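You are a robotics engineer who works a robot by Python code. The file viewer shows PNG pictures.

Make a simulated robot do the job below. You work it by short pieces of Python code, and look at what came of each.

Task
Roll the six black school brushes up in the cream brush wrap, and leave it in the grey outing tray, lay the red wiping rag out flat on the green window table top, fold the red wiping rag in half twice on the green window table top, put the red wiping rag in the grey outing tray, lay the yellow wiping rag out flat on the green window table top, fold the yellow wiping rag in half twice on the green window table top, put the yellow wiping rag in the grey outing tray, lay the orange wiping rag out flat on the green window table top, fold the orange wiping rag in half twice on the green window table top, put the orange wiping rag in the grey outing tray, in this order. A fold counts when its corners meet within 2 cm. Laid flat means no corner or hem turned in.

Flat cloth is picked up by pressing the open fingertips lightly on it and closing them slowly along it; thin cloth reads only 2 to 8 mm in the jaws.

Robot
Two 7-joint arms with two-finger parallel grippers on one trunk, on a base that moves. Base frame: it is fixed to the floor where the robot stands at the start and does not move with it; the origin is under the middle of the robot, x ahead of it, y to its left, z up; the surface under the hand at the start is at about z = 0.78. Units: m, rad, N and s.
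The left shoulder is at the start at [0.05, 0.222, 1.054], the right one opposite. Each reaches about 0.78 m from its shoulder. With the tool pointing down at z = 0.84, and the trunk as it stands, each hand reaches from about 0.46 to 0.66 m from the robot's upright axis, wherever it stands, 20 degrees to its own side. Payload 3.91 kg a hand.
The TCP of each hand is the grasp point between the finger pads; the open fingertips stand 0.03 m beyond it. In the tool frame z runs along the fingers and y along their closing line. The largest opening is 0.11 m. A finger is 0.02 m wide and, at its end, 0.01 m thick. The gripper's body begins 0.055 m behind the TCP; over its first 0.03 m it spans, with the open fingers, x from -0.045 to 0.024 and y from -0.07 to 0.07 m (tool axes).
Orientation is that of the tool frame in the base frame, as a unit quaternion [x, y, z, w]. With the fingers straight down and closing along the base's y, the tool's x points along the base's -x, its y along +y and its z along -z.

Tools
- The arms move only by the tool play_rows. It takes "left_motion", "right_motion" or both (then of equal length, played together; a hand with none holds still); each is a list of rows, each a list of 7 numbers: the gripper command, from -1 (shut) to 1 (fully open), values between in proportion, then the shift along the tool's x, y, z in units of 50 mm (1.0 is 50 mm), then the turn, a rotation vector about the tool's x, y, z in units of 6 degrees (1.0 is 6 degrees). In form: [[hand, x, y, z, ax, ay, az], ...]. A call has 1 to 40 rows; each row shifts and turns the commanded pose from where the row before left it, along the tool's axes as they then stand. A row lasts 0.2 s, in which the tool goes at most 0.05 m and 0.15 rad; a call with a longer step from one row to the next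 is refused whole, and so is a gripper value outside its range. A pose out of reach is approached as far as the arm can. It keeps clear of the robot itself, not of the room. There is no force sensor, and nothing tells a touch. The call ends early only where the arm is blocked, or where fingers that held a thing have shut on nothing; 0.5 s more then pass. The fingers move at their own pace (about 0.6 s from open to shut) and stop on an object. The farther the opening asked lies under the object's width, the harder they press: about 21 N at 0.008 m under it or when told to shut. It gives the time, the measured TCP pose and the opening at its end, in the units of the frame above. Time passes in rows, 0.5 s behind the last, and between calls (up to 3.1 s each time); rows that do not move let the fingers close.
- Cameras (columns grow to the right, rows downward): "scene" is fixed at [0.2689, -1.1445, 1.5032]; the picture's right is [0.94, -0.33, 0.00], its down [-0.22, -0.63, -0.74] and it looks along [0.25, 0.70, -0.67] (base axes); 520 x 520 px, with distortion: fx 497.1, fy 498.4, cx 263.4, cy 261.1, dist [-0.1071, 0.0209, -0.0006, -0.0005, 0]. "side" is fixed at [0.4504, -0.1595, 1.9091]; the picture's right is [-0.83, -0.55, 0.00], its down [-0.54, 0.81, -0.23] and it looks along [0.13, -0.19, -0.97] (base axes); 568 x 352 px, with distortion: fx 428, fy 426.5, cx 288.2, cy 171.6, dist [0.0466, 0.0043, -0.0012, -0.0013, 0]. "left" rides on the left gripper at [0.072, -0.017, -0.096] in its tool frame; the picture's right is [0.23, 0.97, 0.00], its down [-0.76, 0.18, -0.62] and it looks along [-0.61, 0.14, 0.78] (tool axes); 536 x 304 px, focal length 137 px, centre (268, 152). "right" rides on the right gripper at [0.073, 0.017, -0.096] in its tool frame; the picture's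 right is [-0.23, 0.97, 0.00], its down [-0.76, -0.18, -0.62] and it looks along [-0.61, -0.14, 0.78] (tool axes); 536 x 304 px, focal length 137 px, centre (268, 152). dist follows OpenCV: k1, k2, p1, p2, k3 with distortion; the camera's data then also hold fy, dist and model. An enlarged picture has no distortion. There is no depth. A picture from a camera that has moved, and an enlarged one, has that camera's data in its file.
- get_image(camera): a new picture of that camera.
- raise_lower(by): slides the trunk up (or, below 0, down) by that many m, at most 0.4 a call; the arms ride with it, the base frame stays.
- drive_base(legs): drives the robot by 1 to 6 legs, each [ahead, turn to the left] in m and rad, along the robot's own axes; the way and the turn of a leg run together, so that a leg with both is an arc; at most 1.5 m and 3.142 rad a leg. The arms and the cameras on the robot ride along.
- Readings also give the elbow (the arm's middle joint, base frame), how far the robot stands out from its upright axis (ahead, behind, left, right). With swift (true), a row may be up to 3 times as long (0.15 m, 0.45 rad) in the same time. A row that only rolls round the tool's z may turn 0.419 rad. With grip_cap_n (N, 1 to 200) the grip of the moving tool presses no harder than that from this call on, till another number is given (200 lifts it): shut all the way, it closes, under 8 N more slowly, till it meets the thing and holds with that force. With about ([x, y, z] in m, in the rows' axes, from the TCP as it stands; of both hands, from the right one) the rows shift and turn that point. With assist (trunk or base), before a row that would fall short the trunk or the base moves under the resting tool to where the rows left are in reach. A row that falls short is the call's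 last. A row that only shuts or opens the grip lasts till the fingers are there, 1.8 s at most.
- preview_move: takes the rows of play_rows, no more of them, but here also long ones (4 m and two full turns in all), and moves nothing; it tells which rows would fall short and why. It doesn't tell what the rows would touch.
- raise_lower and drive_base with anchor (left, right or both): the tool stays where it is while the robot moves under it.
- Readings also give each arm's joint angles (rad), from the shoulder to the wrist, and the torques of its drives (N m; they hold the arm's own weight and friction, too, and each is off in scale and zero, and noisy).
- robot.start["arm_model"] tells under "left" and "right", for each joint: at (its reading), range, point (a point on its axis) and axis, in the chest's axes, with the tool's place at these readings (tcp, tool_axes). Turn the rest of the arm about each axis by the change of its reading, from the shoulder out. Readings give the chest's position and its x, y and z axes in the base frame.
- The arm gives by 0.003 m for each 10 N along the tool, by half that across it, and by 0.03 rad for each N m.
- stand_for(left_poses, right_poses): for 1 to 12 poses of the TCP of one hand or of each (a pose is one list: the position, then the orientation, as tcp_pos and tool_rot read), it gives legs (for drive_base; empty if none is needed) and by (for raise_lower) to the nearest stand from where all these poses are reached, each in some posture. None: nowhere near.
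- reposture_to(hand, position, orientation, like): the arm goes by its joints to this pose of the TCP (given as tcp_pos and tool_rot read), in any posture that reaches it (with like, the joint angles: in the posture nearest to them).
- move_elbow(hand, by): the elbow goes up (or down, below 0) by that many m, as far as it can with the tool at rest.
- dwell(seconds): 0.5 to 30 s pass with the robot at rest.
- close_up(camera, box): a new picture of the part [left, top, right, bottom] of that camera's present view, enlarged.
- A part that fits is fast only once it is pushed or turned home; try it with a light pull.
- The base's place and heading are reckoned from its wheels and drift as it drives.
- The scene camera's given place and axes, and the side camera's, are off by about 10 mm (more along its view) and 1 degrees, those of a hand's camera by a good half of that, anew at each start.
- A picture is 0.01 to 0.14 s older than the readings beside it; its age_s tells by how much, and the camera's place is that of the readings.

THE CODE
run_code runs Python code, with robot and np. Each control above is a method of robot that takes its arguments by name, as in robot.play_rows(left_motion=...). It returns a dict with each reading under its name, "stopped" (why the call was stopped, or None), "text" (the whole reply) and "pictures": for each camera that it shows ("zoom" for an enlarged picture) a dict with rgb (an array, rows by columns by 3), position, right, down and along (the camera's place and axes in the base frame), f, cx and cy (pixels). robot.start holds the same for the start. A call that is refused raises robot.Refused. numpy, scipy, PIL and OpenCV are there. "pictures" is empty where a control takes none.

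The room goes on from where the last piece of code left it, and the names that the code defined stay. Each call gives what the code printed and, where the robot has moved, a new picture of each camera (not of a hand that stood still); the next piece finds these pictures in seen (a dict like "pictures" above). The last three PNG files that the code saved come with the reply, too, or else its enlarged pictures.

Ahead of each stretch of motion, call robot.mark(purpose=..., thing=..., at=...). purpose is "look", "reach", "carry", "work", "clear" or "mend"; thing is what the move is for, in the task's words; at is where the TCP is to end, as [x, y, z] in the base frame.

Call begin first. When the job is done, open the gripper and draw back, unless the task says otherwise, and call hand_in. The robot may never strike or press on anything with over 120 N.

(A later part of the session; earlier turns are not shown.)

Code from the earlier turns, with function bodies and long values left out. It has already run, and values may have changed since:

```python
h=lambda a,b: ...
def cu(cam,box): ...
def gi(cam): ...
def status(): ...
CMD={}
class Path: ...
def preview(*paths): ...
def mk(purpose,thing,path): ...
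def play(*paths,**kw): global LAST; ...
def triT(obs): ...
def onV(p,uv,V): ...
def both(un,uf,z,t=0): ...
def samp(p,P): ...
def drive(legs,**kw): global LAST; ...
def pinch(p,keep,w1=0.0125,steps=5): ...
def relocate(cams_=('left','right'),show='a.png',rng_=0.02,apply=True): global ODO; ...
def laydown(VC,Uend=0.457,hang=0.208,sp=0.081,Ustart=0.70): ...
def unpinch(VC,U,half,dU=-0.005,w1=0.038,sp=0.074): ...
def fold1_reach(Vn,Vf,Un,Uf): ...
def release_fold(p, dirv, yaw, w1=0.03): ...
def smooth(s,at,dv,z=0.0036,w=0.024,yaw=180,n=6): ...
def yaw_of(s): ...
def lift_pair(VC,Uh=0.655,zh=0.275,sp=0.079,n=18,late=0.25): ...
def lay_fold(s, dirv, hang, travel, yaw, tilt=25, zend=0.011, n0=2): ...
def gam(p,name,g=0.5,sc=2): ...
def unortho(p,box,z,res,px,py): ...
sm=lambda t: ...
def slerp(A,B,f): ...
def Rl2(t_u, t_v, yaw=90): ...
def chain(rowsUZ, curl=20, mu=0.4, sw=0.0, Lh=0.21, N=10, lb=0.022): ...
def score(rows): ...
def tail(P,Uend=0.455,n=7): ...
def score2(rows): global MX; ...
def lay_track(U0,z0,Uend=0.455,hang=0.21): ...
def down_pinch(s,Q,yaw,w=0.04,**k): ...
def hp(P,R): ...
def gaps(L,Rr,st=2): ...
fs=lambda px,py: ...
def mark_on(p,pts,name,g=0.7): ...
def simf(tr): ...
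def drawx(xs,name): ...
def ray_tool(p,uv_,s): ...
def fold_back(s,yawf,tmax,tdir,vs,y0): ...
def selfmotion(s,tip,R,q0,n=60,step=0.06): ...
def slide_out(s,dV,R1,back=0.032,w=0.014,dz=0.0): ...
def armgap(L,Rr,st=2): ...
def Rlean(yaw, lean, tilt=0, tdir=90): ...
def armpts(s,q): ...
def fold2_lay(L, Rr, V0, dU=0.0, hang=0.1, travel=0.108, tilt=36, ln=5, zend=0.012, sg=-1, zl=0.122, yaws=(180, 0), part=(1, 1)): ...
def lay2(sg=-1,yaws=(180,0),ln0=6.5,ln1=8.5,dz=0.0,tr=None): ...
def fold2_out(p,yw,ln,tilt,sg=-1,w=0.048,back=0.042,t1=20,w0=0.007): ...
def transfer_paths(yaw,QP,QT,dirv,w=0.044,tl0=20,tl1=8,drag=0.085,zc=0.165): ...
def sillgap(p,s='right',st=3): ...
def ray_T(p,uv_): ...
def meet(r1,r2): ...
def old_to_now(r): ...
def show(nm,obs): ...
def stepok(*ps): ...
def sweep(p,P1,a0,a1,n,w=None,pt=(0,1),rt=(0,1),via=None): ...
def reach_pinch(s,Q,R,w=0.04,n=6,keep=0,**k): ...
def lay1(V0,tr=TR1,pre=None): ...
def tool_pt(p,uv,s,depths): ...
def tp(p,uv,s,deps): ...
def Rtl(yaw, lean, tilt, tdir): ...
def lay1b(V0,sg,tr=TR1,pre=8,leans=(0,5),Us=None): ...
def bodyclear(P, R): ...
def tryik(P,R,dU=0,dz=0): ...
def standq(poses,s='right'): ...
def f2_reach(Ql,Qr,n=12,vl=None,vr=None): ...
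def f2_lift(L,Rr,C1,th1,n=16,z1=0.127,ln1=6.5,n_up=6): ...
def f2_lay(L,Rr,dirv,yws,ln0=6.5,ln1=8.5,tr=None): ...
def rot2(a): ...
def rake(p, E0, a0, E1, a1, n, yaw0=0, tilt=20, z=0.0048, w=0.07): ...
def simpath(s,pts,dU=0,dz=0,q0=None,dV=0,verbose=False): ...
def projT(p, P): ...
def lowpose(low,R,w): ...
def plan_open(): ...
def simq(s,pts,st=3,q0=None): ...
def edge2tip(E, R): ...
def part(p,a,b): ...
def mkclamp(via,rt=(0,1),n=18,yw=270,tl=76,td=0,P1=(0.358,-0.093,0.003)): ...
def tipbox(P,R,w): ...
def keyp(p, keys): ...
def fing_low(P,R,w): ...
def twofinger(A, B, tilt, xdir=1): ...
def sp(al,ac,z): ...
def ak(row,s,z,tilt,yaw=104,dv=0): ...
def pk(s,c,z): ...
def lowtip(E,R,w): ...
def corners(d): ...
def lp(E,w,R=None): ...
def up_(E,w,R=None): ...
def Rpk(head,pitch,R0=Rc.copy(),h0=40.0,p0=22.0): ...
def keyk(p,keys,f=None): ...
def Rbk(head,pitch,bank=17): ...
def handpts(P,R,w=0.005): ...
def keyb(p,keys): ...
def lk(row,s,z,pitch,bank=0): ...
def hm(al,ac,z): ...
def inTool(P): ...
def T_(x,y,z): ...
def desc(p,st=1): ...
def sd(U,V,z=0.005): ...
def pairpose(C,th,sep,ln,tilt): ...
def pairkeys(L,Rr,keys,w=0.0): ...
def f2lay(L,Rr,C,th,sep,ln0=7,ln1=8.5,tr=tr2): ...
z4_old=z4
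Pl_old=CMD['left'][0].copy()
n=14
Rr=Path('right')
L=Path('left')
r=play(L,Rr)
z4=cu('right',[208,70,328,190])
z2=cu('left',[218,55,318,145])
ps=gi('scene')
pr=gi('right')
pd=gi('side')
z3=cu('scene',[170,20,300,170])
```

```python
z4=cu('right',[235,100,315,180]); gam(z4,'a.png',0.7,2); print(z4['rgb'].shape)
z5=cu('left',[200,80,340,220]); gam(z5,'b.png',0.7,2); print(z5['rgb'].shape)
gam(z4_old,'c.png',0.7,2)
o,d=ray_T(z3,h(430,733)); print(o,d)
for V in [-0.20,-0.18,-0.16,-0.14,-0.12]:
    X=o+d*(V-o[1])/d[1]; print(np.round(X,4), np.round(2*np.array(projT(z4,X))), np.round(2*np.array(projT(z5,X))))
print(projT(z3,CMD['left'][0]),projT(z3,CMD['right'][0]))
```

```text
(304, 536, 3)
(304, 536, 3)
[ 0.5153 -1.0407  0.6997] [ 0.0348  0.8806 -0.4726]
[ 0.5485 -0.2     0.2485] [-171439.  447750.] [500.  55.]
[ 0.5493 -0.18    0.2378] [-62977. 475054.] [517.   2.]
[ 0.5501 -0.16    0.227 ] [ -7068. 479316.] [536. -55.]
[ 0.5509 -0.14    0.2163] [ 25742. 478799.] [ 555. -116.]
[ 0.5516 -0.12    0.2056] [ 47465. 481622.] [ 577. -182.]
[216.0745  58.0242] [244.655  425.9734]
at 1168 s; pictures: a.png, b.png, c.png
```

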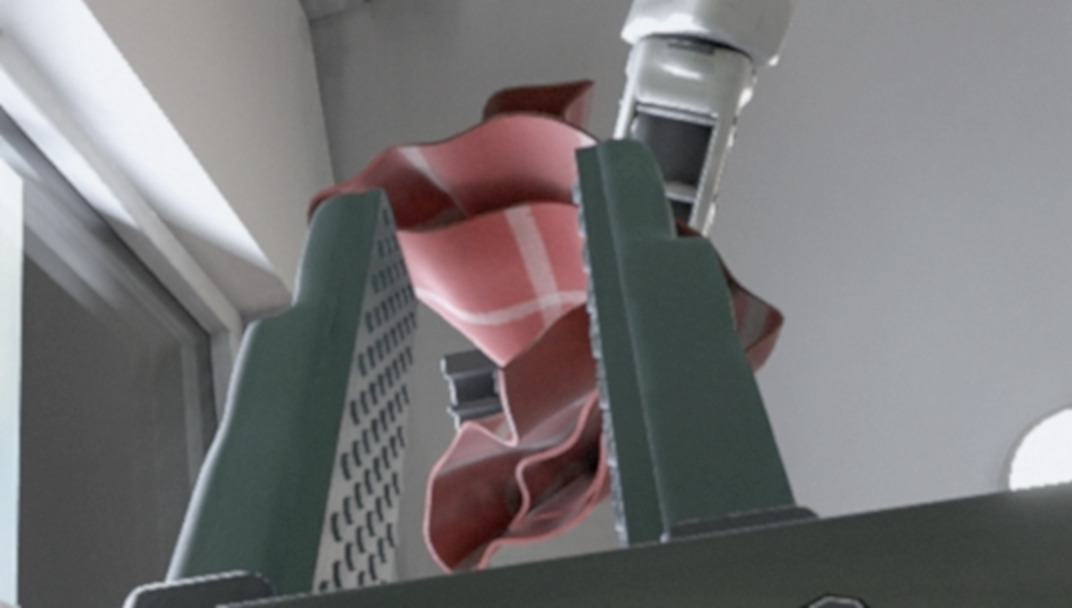

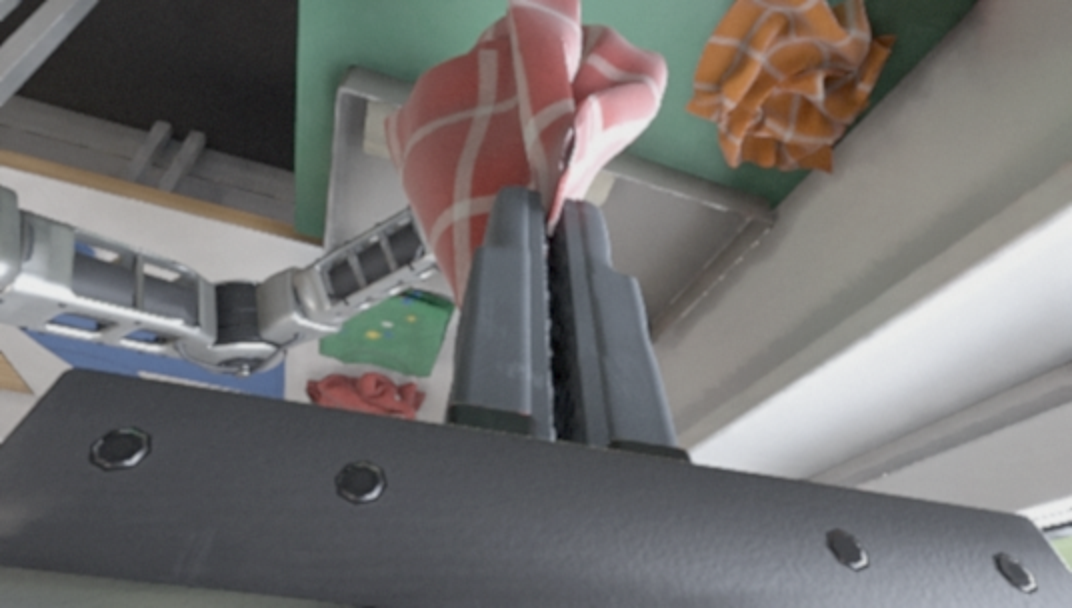

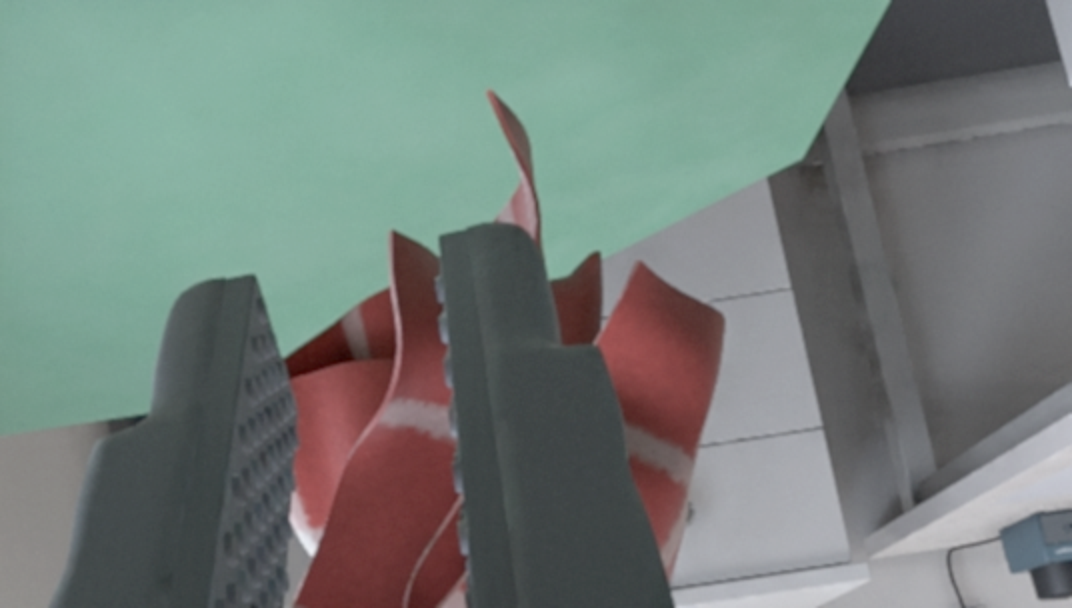

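```python
for p in (z4,pr,z4_old,z5):
    print({k:(np.round(v,4) if not isinstance(v,str) and v is not None else v) for k,v in p.items() if k!='rgb'})
X=np.array([0.55,-0.16,0.227])
print(projT(pr,X), projT(z4,X), projT(z4,CMD['right'][0]), projT(pr,CMD['right'][0]))
print(ray_T(z4,h(500,360)), ray_T(z4_old,h(490,92)))
```

```text
{'position': array([ 0.4745, -0.4273,  0.8822]), 'right': array([-0.979 ,  0.0219,  0.2025]), 'down': array([ 0.0682, -0.9017,  0.4271]), 'along': array([0.1919, 0.432 , 0.8812]), 'f': np.float64(521.9), 'cx': np.float64(241.4), 'cy': np.float64(197.6), 'age_s': np.float64(0.049)}
{'position': array([ 0.4745, -0.4273,  0.8822]), 'right': array([-0.979 ,  0.0219,  0.2025]), 'down': array([ 0.0682, -0.9017,  0.4271]), 'along': array([0.1919, 0.432 , 0.8812]), 'f': np.float64(137.4), 'cx': np.float64(268.0), 'cy': np.float64(152.0), 'age_s': np.float64(0.049)}
{'position': array([ 0.4525, -0.5426,  0.9849]), 'right': array([-0.9485,  0.2847,  0.1381]), 'down': array([0.1892, 0.1603, 0.9687]), 'along': array([ 0.2537,  0.9451, -0.206 ]), 'f': np.float64(642.4), 'cx': np.float64(176.8), 'cy': np.float64(266.6), 'age_s': np.float64(0.04)}
{'position': array([ 0.5031, -0.1577,  1.2766]), 'right': array([ 0.9919,  0.11  , -0.0639]), 'down': array([ 0.1153, -0.5644,  0.8174]), 'along': array([ 0.0538, -0.8181, -0.5724]), 'f': np.float64(298.3), 'cx': np.float64(263.7), 'cy': np.float64(156.3), 'age_s': np.float64(0.032)}
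[ -1684.6096 118930.6603] [ -3694.8277 239655.7443] [-18688.5695 238966.8788] [ -9093.0502 118213.9266]
(array([ 0.556 , -0.314 ,  0.1032]), array([-0.0687, -0.489 , -0.8696])) (array([ 0.5596, -0.4313,  0.2059]), array([-0.1073,  0.8633, -0.4931]))
at 1168 s; pictures: none, as the robot has not moved
```

```python
def rayF(p,uv):
    o,d=ray_T(p,uv)
    c,s=np.cos(np.radians(12.55)),np.sin(np.radians(12.55))
    a=p['along']; aT=np.array([c*a[0]-s*a[1],s*a[0]+c*a[1],a[2]])
    if d@aT<0: d=-d
    return o,d
def triR(rays):
    A=np.zeros((3,3));b=np.zeros(3)
    for o,d in rays:
        M=np.eye(3)-np.outer(d,d);A+=M;b+=M@o
    X=np.linalg.solve(A,b)
    return X,[np.linalg.norm(np.cross(X-o,d)) for o,d in rays]
sh=CMD['left'][0]-Pl_old
def old(uv):
    o,d=rayF(z4_old,uv); return o+sh,d
print('c3',triR([rayF(z3,h(430,733)),old(h(490,92))]))
for uv in [(590,82),(488,105),(510,88)]:
    print(uv,triR([rayF(z3,h(430,733)),rayF(z4,h(*uv))]), triR([old(h(490,92)),rayF(z4,h(*uv))]))
print('c4',triR([rayF(z3,h(515,638)),old(h(393,232))]))
print('c1',triR([rayF(z3,h(355,608)),old(h(638,263))]))
print('c2',triR([rayF(z3,h(405,590)),old(h(598,253))]))
print('left tip check', triR([rayF(z3,h(428,108)),(CMD['left'][0],np.array([0,1.,0]))]))
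print('right tip check', triR([rayF(z3,h(497,838)),(CMD['right'][0],np.array([0,1.,0]))]))
```

```text
c3 (array([ 0.5474, -0.2237,  0.262 ]), [np.float64(0.0006751216574041195), np.float64(0.0006751216574042001)])
(590, 82) (array([ 0.545 , -0.1883,  0.2418]), [np.float64(0.003999067837495546), np.float64(0.003999067837495842)]) (array([ 0.5419, -0.1876,  0.2421]), [np.float64(0.000962044795447847), np.float64(0.0009620447954481011)])
(488, 105) (array([ 0.5539, -0.1866,  0.2413]), [np.float64(0.004903373082760747), np.float64(0.004903373082760728)]) (array([ 0.5509, -0.1876,  0.2418]), [np.float64(0.008003032099333856), np.float64(0.008003032099333689)])
(510, 88) (array([ 0.5517, -0.1851,  0.2406]), [np.float64(0.002657724725225268), np.float64(0.002657724725225243)]) (array([ 0.5485, -0.1858,  0.241 ]), [np.float64(0.005894030600624589), np.float64(0.005894030600624384)])
c4 (array([ 0.5696, -0.2456,  0.2976]), [np.float64(0.0006855655672521078), np.float64(0.000685565567252178)])
c1 (array([ 0.5298, -0.2369,  0.3049]), [np.float64(0.0003742002377318481), np.float64(0.0003742002377318137)])
c2 (array([ 0.541 , -0.2563,  0.3142]), [np.float64(0.003660655664423983), np.float64(0.0036606556644240788)])
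left tip check (array([ 0.5597, -0.1438,  0.395 ]), [np.float64(0.0003318314270902229), np.float64(0.0003318314270901984)])
right tip check (array([ 0.5633, -0.2183,  0.2251]), [np.float64(0.0013566973118811798), np.float64(0.0013566973118810581)])
at 1168 s; pictures: none, as the robot has not moved
```

```python
uv=projT(pd,np.array([0.55,-0.17,0.28])); print(uv)
z6=cu('side',[uv[0]-50,uv[1]-40,uv[0]+50,uv[1]+40]); gam(z6,'a.png',0.7,2)
z7=cu('right',[245,100,305,135]); gam(z7,'b.png',0.5,2)
z8=cu('left',[220,20,320,130]); gam(z8,'c.png',0.7,2)
o,d=ray_T(z3,h(430,733))
for V in [-0.20,-0.18,-0.16,-0.14,-0.12]:
    X=o+d*(V-o[1])/d[1]; print(np.round(X,4), np.round(2*np.array(projT(z6,X))), np.round(2*np.array(projT(z8,X))))
```

```text
[299.5591 203.6176]
[ 0.5485 -0.2     0.2485] [655. 287.] [490. 402.]
[ 0.5493 -0.18    0.2378] [591. 349.] [512. 335.]
[ 0.5501 -0.16    0.227 ] [527. 410.] [535. 262.]
[ 0.5509 -0.14    0.2163] [465. 470.] [561. 184.]
[ 0.5516 -0.12    0.2056] [404. 529.] [588. 100.]
at 1168 s; pictures: a.png, b.png, c.png
```

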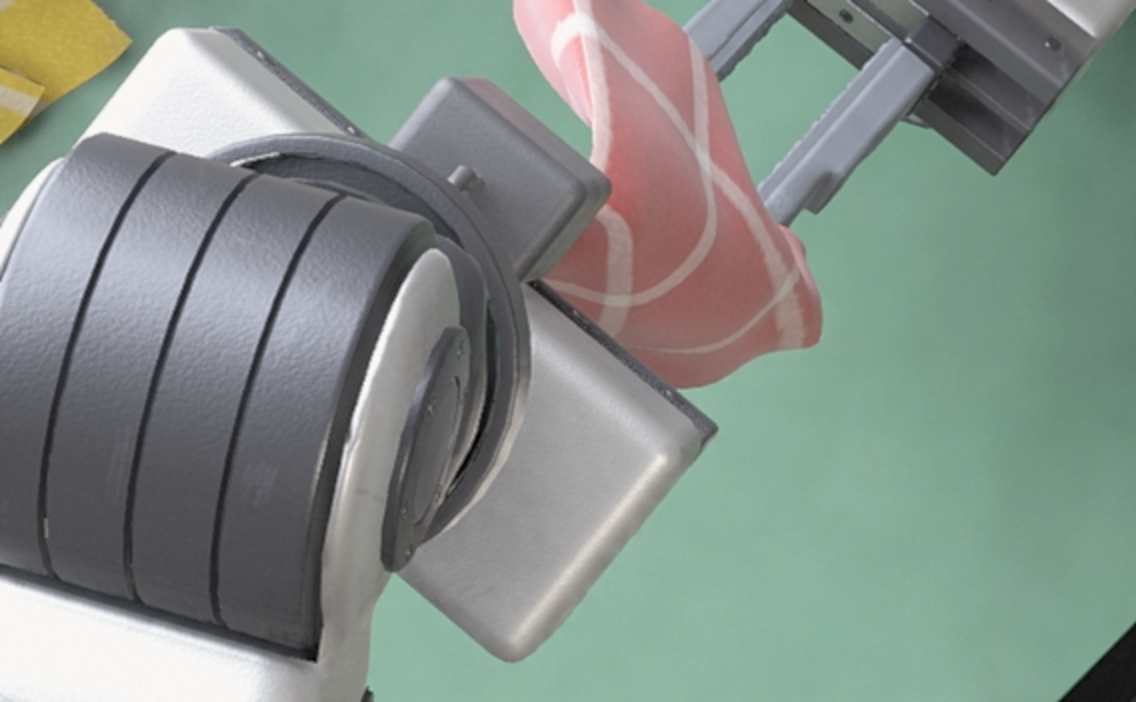

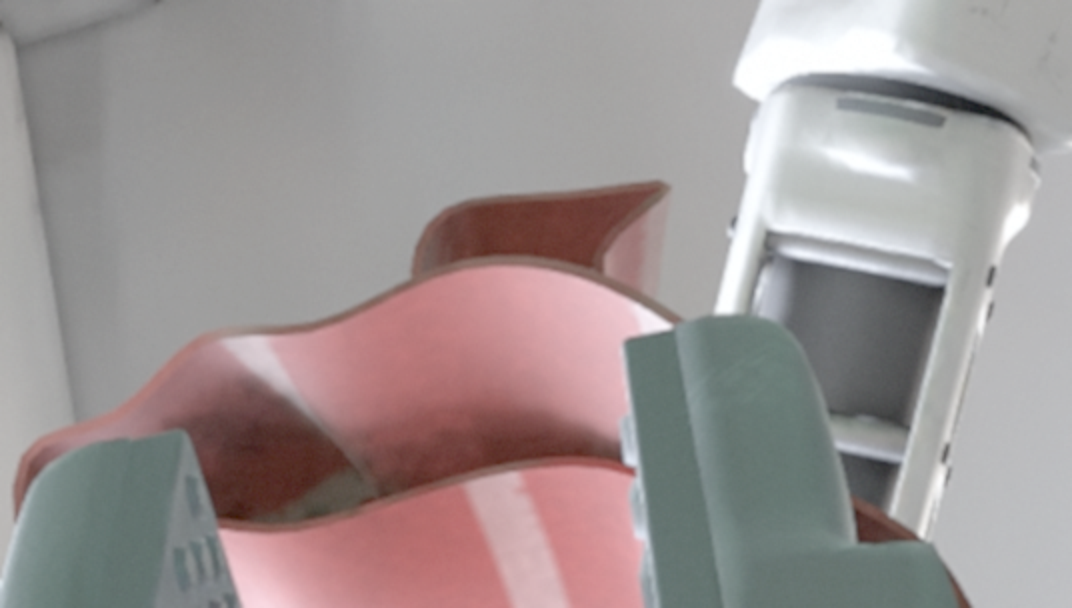

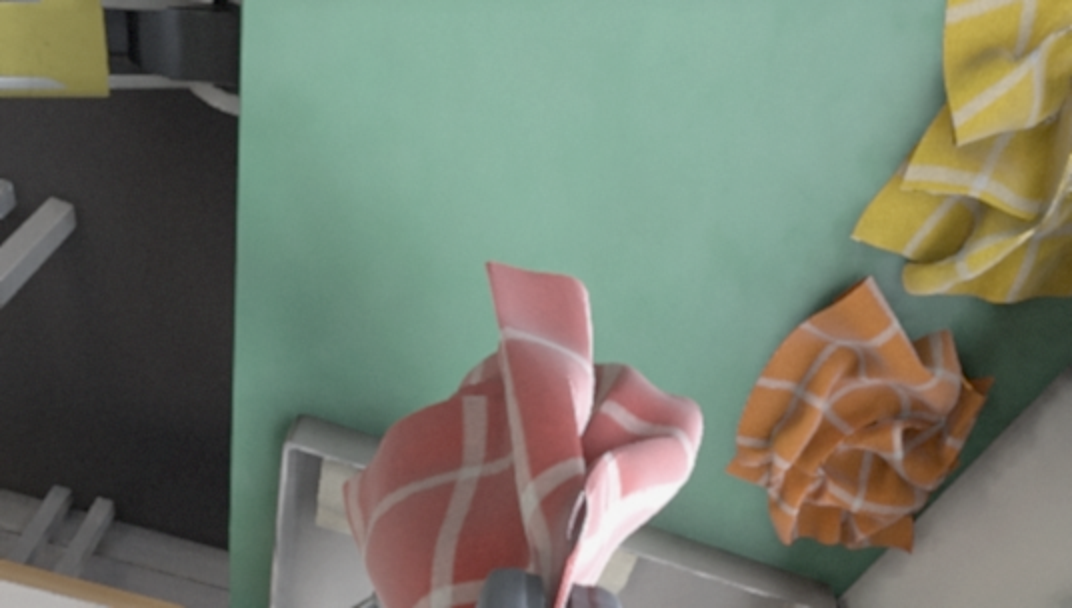

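```python
print('c3',triR([rayF(z3,h(430,733)),old(h(490,92)),rayF(z4,h(503,367))]))
z9=cu('right',[255,135,295,180]); gam(z9,'a.png',0.6,2)
z10=cu('scene',[200,80,250,135]); gam(z10,'b.png',0.7,2)
def toPix(p,X):
    c,s=np.cos(np.radians(-12.55)),np.sin(np.radians(-12.55))
    B=np.array([c*X[0]-s*X[1],s*X[0]+c*X[1],X[2]+0.779])-p['position']
    return np.array([p['cx']+p['f']*(B@p['right'])/(B@p['along']),p['cy']+p['f']*(B@p['down'])/(B@p['along'])])
for nm,X in dict(c3=(0.5474,-0.2237,0.262),c4=(0.5696,-0.2456,0.2976),c1=(0.5298,-0.2369,0.3049),c2=(0.541,-0.2563,0.3142)).items():
    print(nm,np.round(2*toPix(z9,np.array(X))),np.round(2*toPix(z4,np.array(X))))
```

```text
c3 (array([ 0.5545, -0.2262,  0.2629]), [np.float64(0.007018501536192472), np.float64(0.00695117312550858), np.float64(0.013864137494121898)])
c3 [678. 101.] [616. 323.]
c4 [561. 479.] [550. 535.]
c1 [892. 340.] [736. 457.]
c2 [846. 548.] [710. 574.]
at 1168 s; pictures: a.png, b.png
```

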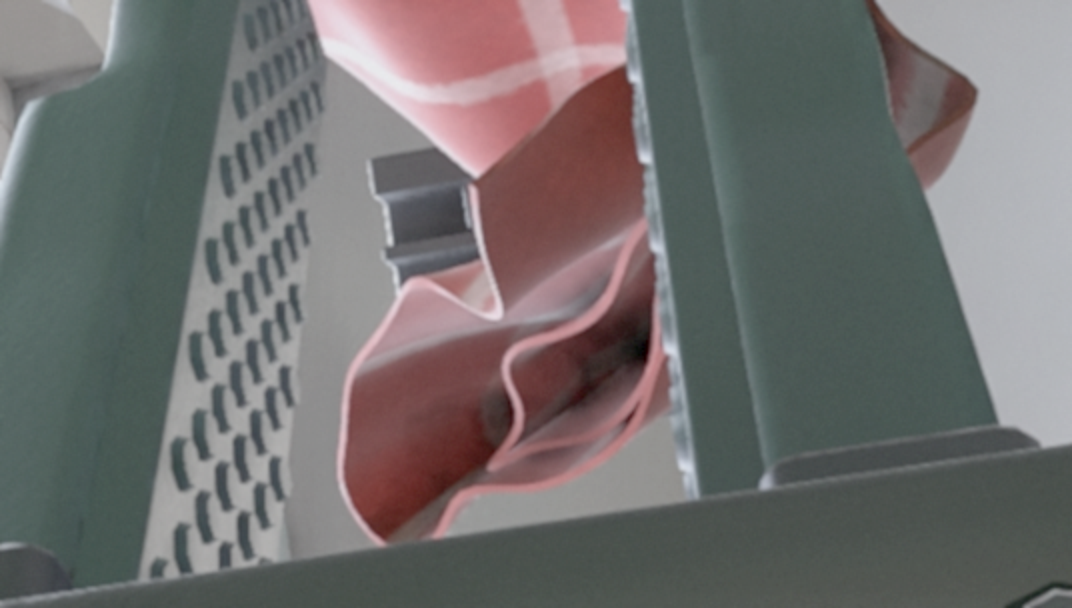

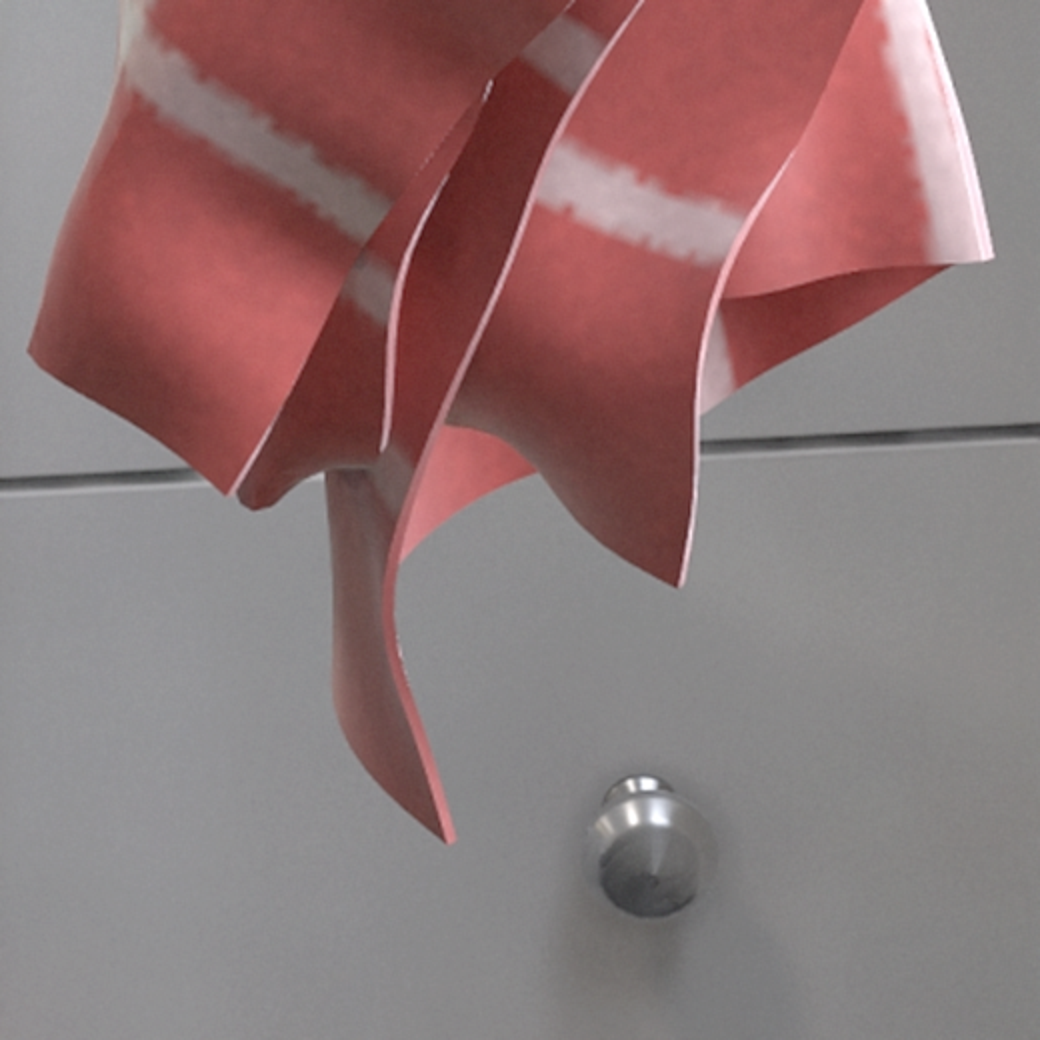

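```python
X4,e=triR([rayF(z3,h(515,638)),rayF(z9,h(478,180))]); print('c4',X4,e)
o,d=old(h(393,232)); print('old ray miss', X4-(o+d*((X4-o)@d)))
o3,d3=rayF(z3,h(515,638)); print(d3,d)
# fold end seen by left and right cams
print(triR([rayF(z8,h(490,262)),rayF(z7,h(665,183))]))
print('left bulge',triR([rayF(z3,h(278,553)),rayF(z9,h(975,90))]), triR([rayF(z3,h(278,553)),rayF(z6,h(818,345))]))
print('right bulge',triR([rayF(z3,h(625,520)),rayF(z4,h(312,215))]))
print('c3 offset-corrected', triR([rayF(z3,h(430,733)),(lambda o,d:(o+(X4-(old(h(393,232))[0]+old(h(393,232))[1]*((X4-old(h(393,232))[0])@old(h(393,232))[1]))),d))(*old(h(490,92)))]))
```

```text
c4 [ 0.5709 -0.2148  0.2828] [np.float64(0.0010618269387938062), np.float64(0.0010618269387939322)]
old ray miss [0.0023 0.0001 0.    ]
[ 0.0612  0.891  -0.4498] [-0.0225  0.9085 -0.4173]
(array([ 0.5331, -0.1305,  0.3047]), [np.float64(0.0002827318797839581), np.float64(0.0002827318797841194)])
left bulge (array([ 0.5109, -0.2079,  0.3066]), [np.float64(0.00026914455587599234), np.float64(0.0002691445558761779)]) (array([ 0.5101, -0.2077,  0.3065]), [np.float64(0.001067670842226348), np.float64(0.0010676708422265695)])
right bulge (array([ 0.6064, -0.1598,  0.2887]), [np.float64(0.0012592270051980398), np.float64(0.0012592270051981424)])
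c3 offset-corrected (array([ 0.548 , -0.2097,  0.2543]), [np.float64(0.0004962194943456376), np.float64(0.0004962194943455632)])
at 1168 s; pictures: none, as the robot has not moved
```

```python
Rr=Path('right').to(np.array([0.5435,-0.193,0.272]),Rlean(-84,115),0.026,n=6,via=[np.array([0.546,-0.205,0.238])])
print(stepok(Rr)); r=preview(Rr); print('every row' in r['text'])
mk('reach','red wiping rag',Rr); r=play(Rr)
z3=cu('scene',[190,70,260,150]); gam(z3,'a.png',0.7,2)
z4=cu('right',[225,100,325,180]); gam(z4,'b.png',0.6,2)
```

```text
max step 0.0 0.013
True
6 rows: every row is in reach
True
right tip [ 0.5428 -0.1933  0.2708] err mm [-0.7 -0.3 -1.2] rot err [-0.1 -0.1  0.2] w 0.0254 q [ 1.16  0.82 -1.36  1.88  0.37  0.76  1.04] tq [11.51, 0.81, 6.64, 1.61]
at 1169 s; pictures: scene, right, side, a.png, b.png
```

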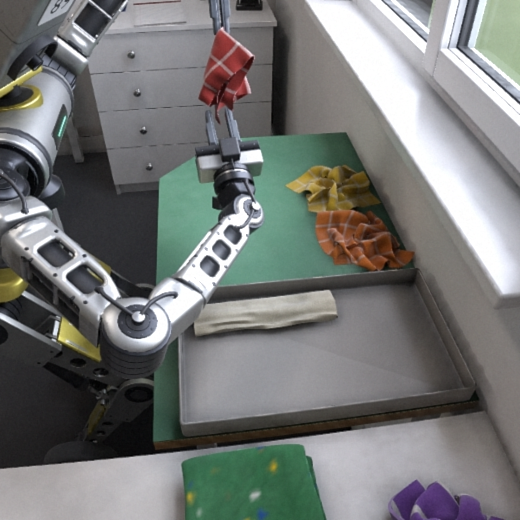

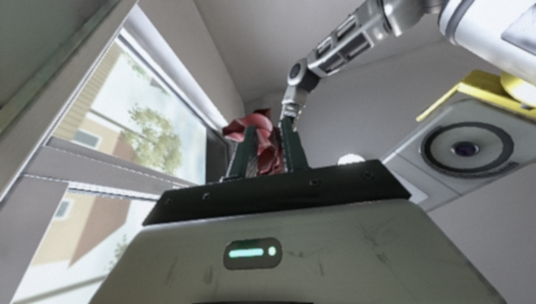

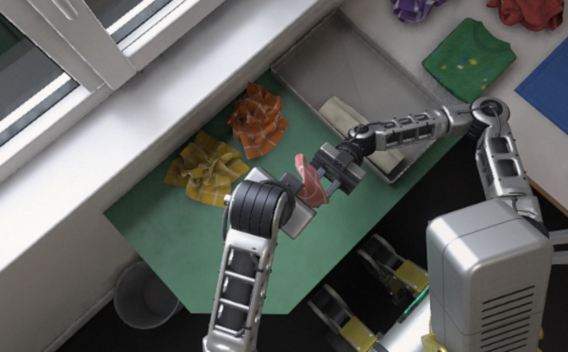

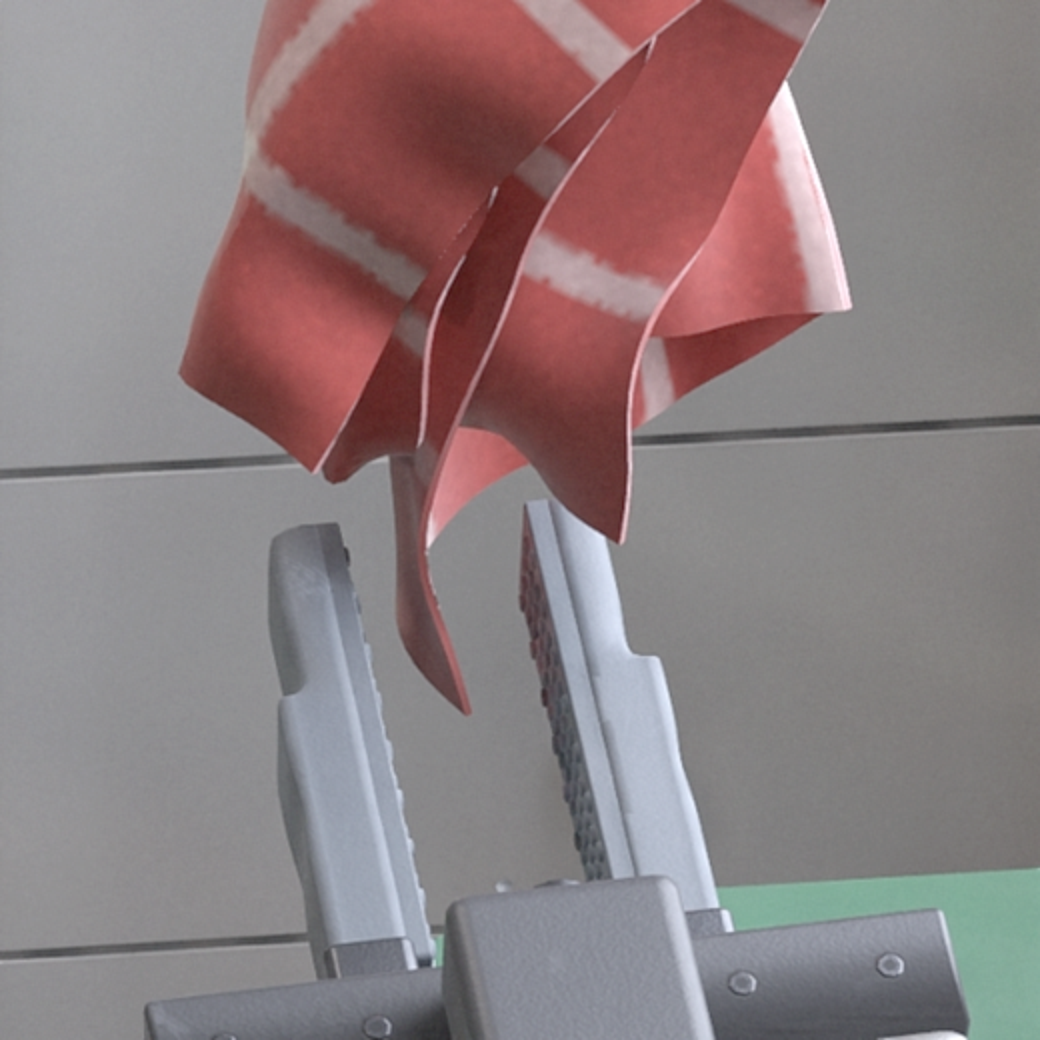

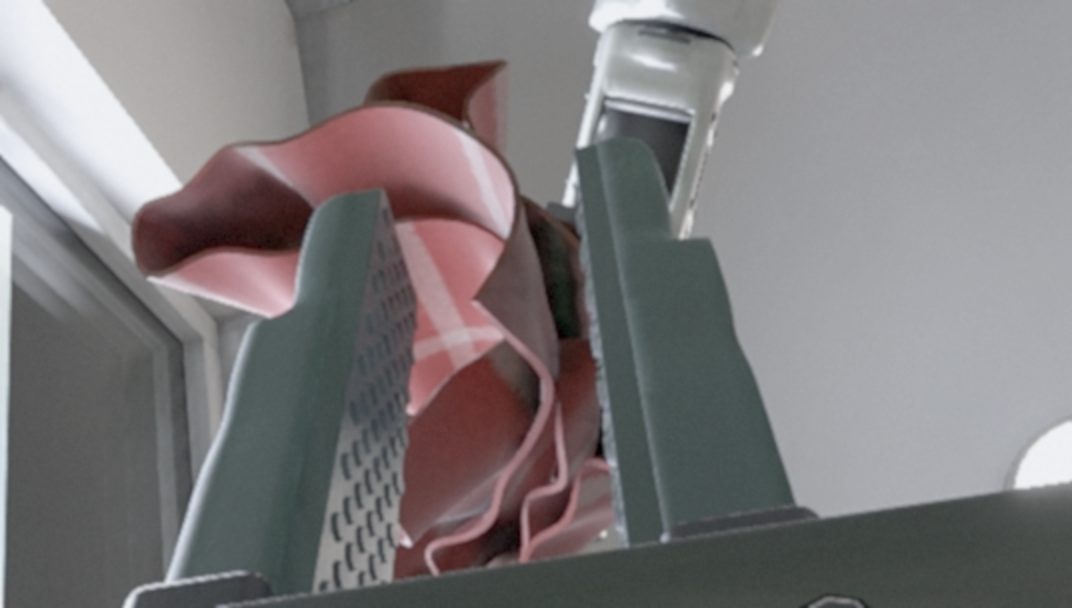

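```python
P0,R0=CMD['right'][0],CMD['right'][1]
X3,e=triR([rayF(z3,h(469,713)),rayF(z4,h(473,298))]); print('c3',X3,e,'in tool',inTool(X3))
X,e=triR([rayF(z3,h(402,635)),rayF(z4,h(517,200))]); print('far hem',X,e,'in tool',inTool(X))
X,e=triR([rayF(z3,h(427,545)),rayF(z4,h(548,385))]); print('near hem',X,e,'in tool',inTool(X))
X,e=triR([rayF(z3,h(622,542)),rayF(z4,h(410,412))]); print('c4',X,e,'in tool',inTool(X))
print(R0)
```

```text
c3 [ 0.5469 -0.2136  0.256 ] [np.float64(0.00038441159773025096), np.float64(0.0003844115977302344)] in tool [ 0.0057 -0.0012 -0.0256]
far hem [ 0.5386 -0.1978  0.2605] [np.float64(0.00021824575086187118), np.float64(0.00021824575086212537)] in tool [ 0.0086  0.0053 -0.0087]
near hem [ 0.542  -0.214   0.2824] [np.float64(0.0007337616798221061), np.float64(0.0007337616798224381)] in tool [-0.0182  0.0037 -0.0144]
c4 [ 0.5659 -0.213   0.2816] [np.float64(0.004412318703505572), np.float64(0.004412318703505536)] in tool [-0.0181 -0.0202 -0.0161]
[[-0.0442 -0.9945 -0.0947]
 [ 0.4203 -0.1045  0.9013]
 [-0.9063  0.      0.4226]]
at 1169 s; pictures: none, as the robot has not moved
```

```python
Rr=Path('right').to(np.array([0.5425,-0.1945,0.2715]),None,0.0,n=3).wait(1)
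mk('reach','red wiping rag',Rr); r=play(Rr)
Rr=Path('right'); L=Path('left')
PR0=CMD['right'][0].copy(); PL0=CMD['left'][0].copy()
PR1=np.array([0.56,-0.25,0.37]); n=16
d0=PL0-PR0; a0=np.arctan2(d0[2],d0[1]); r0=np.hypot(d0[1],d0[2]); a1=np.radians(-25); r1=0.118
for i in range(1,n+1):
    t=i/n; s=t*t*(3-2*t)
    P=PR0+(PR1-PR0)*s; a=a0+(a1-a0)*s; rr=r0+(r1-r0)*min(1,2*s)
    Rr.add(P,Rlean(-84-6*s,115+(35-115)*s),0.0)
    L.add(P+np.array([d0[0]*(1-s),rr*np.cos(a),rr*np.sin(a)]),Rlean(96,17+8*s),0.0)
print(stepok(L,Rr),armgap(L,Rr)); r=preview(L,Rr); print(r['text'][:300]); print(simpath('right',Rr.pts)[0], np.round(simpath('right',Rr.pts)[1][-1],2), L.pts[-1][0])
```

```text
right tip [ 0.5425 -0.1947  0.2709] err mm [-0.  -0.2 -0.6] rot err [ 0.  -0.1  0.3] w 0.0019 q [ 1.16  0.82 -1.36  1.88  0.37  0.77  1.04] tq [11.33, 1.17, 6.57, 2.26]
max step 0.131 0.014
(0, 242, (0.49)) (2, 237, (0.49)) (4, 224, (0.49)) (6, 204, (0.48)) (8, 178, (0.46)) (10, 156, (0.45)) (12, 136, (0.43)) (14, 122, (0.42)) (16, 117, (0.42))
[ 2.2   0.63 -1.6   1.6   2.28 -1.49 -0.39] [ 2.52  0.56 -2.01  1.48 -0.4   1.32  2.38]
True (array([ 2.2044,  0.6279, -1.596 ,  1.6028,  2.2824, -1.4855, -0.3914]), array([ 2.5198,  0.5632, -2.0119,  1.4831, -0.3994,  1.3241,  2.3827]))
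16 rows: every row is in reach
every row is in reach
[] [ 2.52  0.56 -2.01  1.48 -0.4   1.32  2.38] [ 0.56   -0.1431  0.3201]
at 1176 s; pictures: scene, right, side
```

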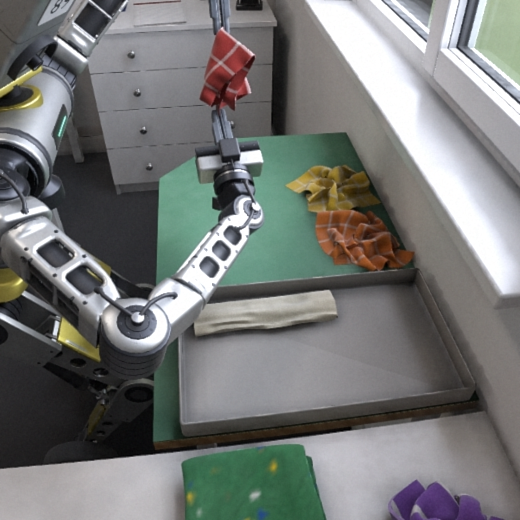

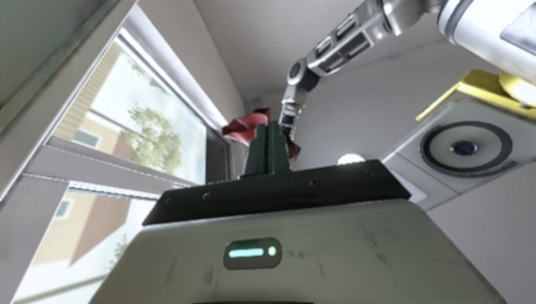

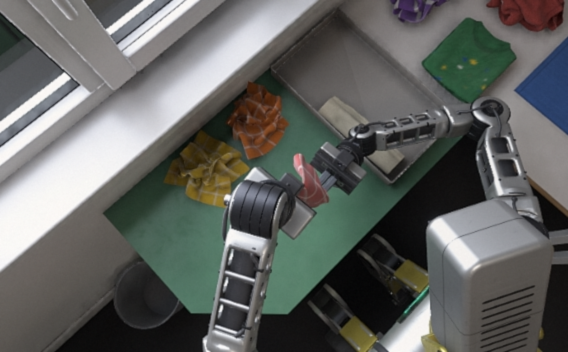

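```python
PLe=L.pts[-1][0]; RLe=L.pts[-1][1]
L.to(PLe+np.array([0,0.004,0.004]),None,0.03,n=3)
L.to(np.array([0.50,-0.05,0.25]),Rlean(120,50),0.027,n=10,via=[np.array([0.55,-0.085,0.335])])
Rr.wait(len(L.pts)-len(Rr.pts))
print(stepok(L,Rr)); armgap(L,Rr,4); r=preview(L,Rr); print(r['text'][:200])
if r['text'].count('every row')>=1 and 'short' not in r['text']:
    mk('mend','red wiping rag',Rr); r=play(L,Rr)
    z3=cu('scene',[150,10,330,220]); gam(z3,'a.png',0.7,2)
    z5=cu('left',[170,30,370,200]); gam(z5,'b.png',0.7,2)
```

```text
max step 0.131 0.02
True
(0, 242, (0.49)) (4, 224, (0.49)) (8, 178, (0.46)) (12, 136, (0.43)) (16, 117, (0.42)) (20, 130, (0.42)) (24, 199, (0.4)) (28, 262, (0.35)) (29, 272, (0.34))
[ 2.15  1.45 -1.64  2.36  2.06 -1.   -0.09] [ 2.52  0.56 -2.01  1.48 -0.4   1.32  2.38]
29 rows: every row is in reach
every row is in reach
left tip [ 0.4991 -0.0487  0.251 ] err mm [-0.9  1.3  1. ] rot err [-0.1  0.2 -0.1] w 0.0267 q [ 2.11  1.46 -1.6   2.36  2.06 -1.01 -0.1 ] tq [4.28, -3.22, 4.31, -2.09]
right tip [ 0.5596 -0.2507  0.369 ] err mm [-0.4 -0.7 -1. ] rot err [0.2 0.1 0.2] w 0.0019 q [ 2.51  0.57 -2.01  1.49 -0.4   1.32  2.38] tq [10.58, -1.61, 4.94, -3.22]
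at 1182 s; pictures: scene, right, left, side, a.png, b.png
```

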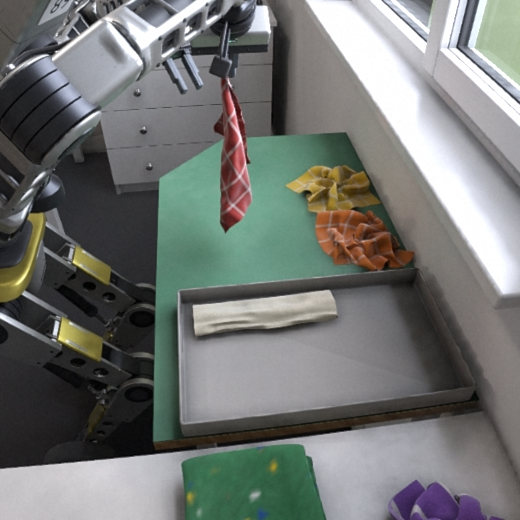

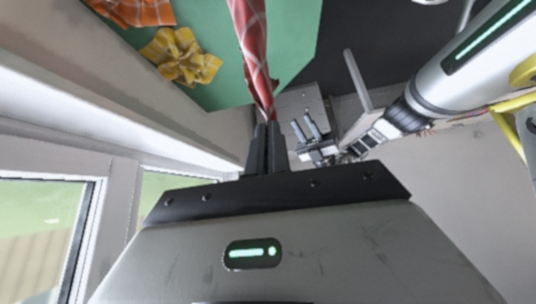

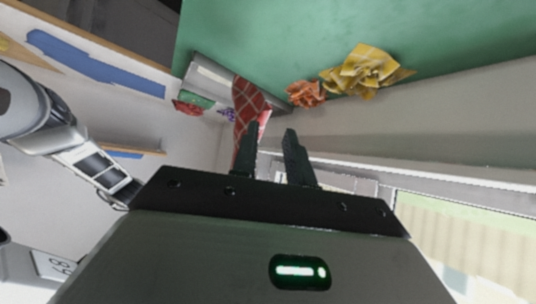

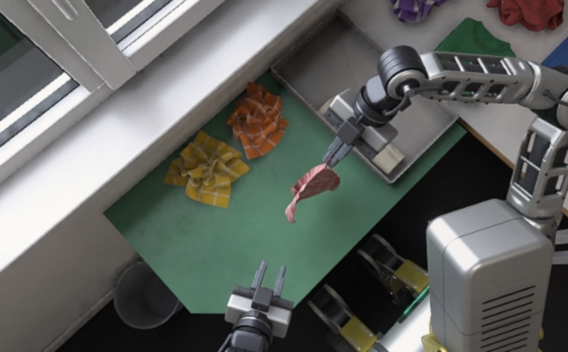

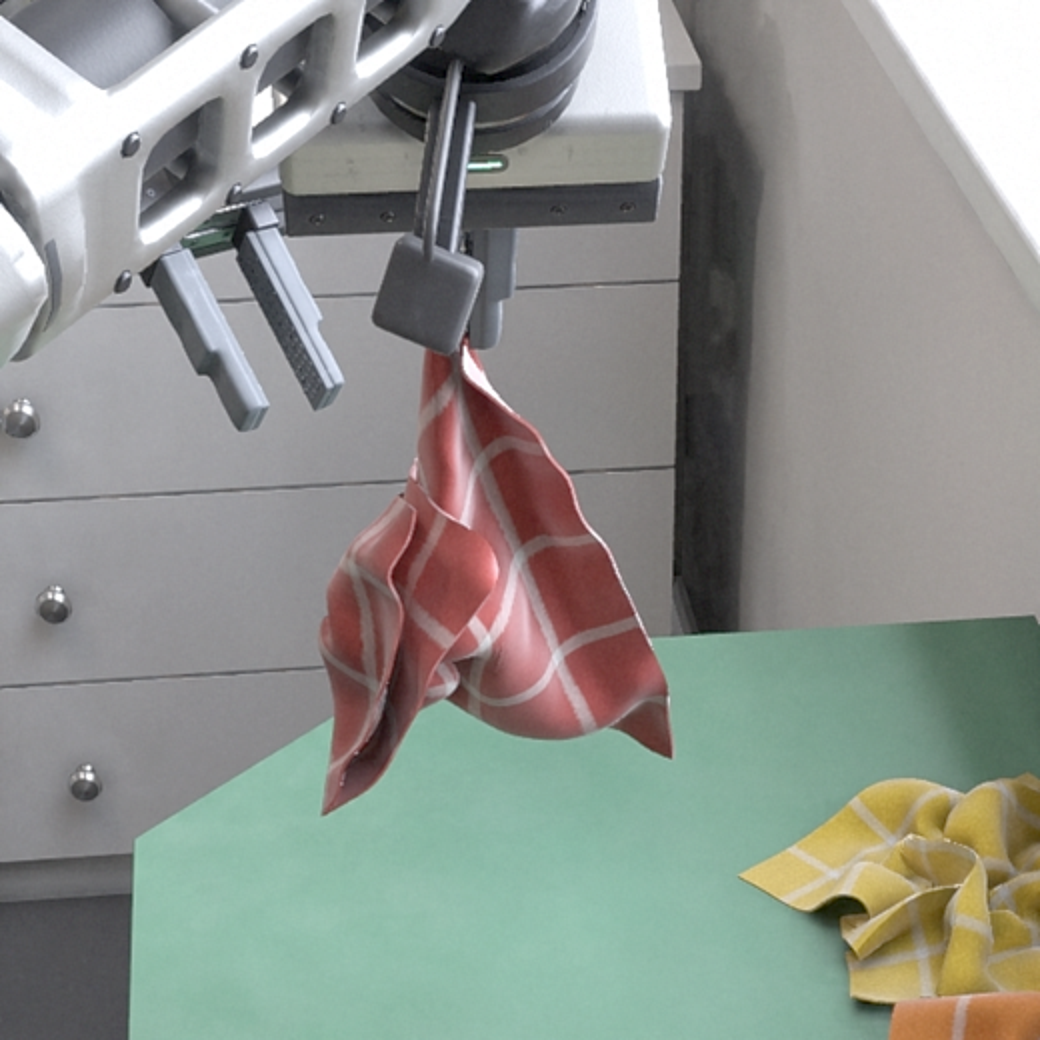

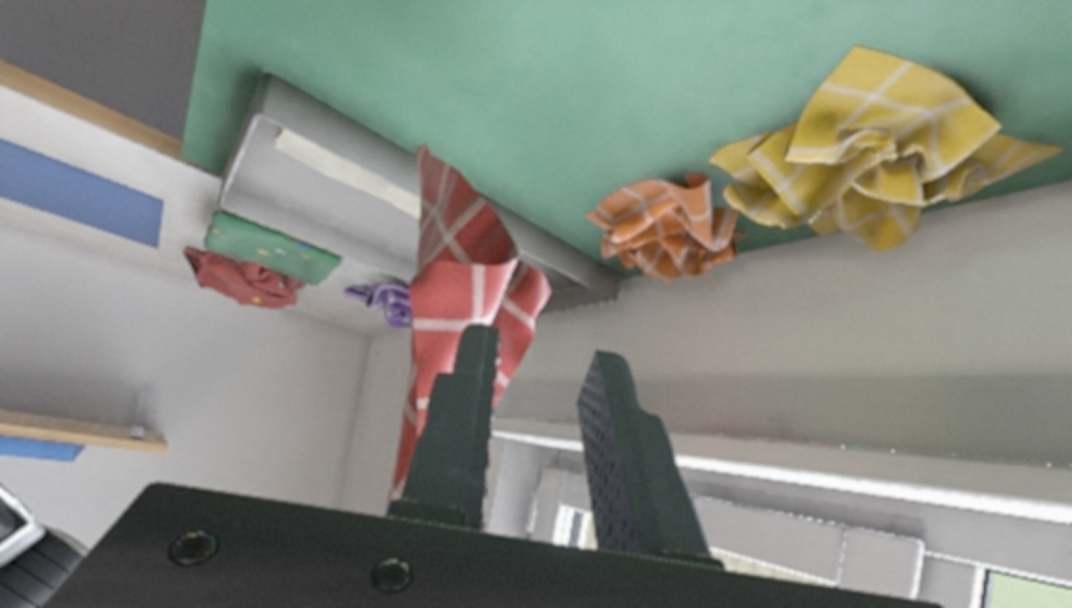

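```python
z3=cu('scene',[150,60,330,250]); gam(z3,'a.png',0.7,2)
z5=cu('left',[200,50,320,180]); gam(z5,'b.png',0.7,2)
z6=cu('side',[260,145,370,235]); gam(z6,'c.png',0.7,2)
```

```text
at 1187 s; pictures: a.png, b.png, c.png
```

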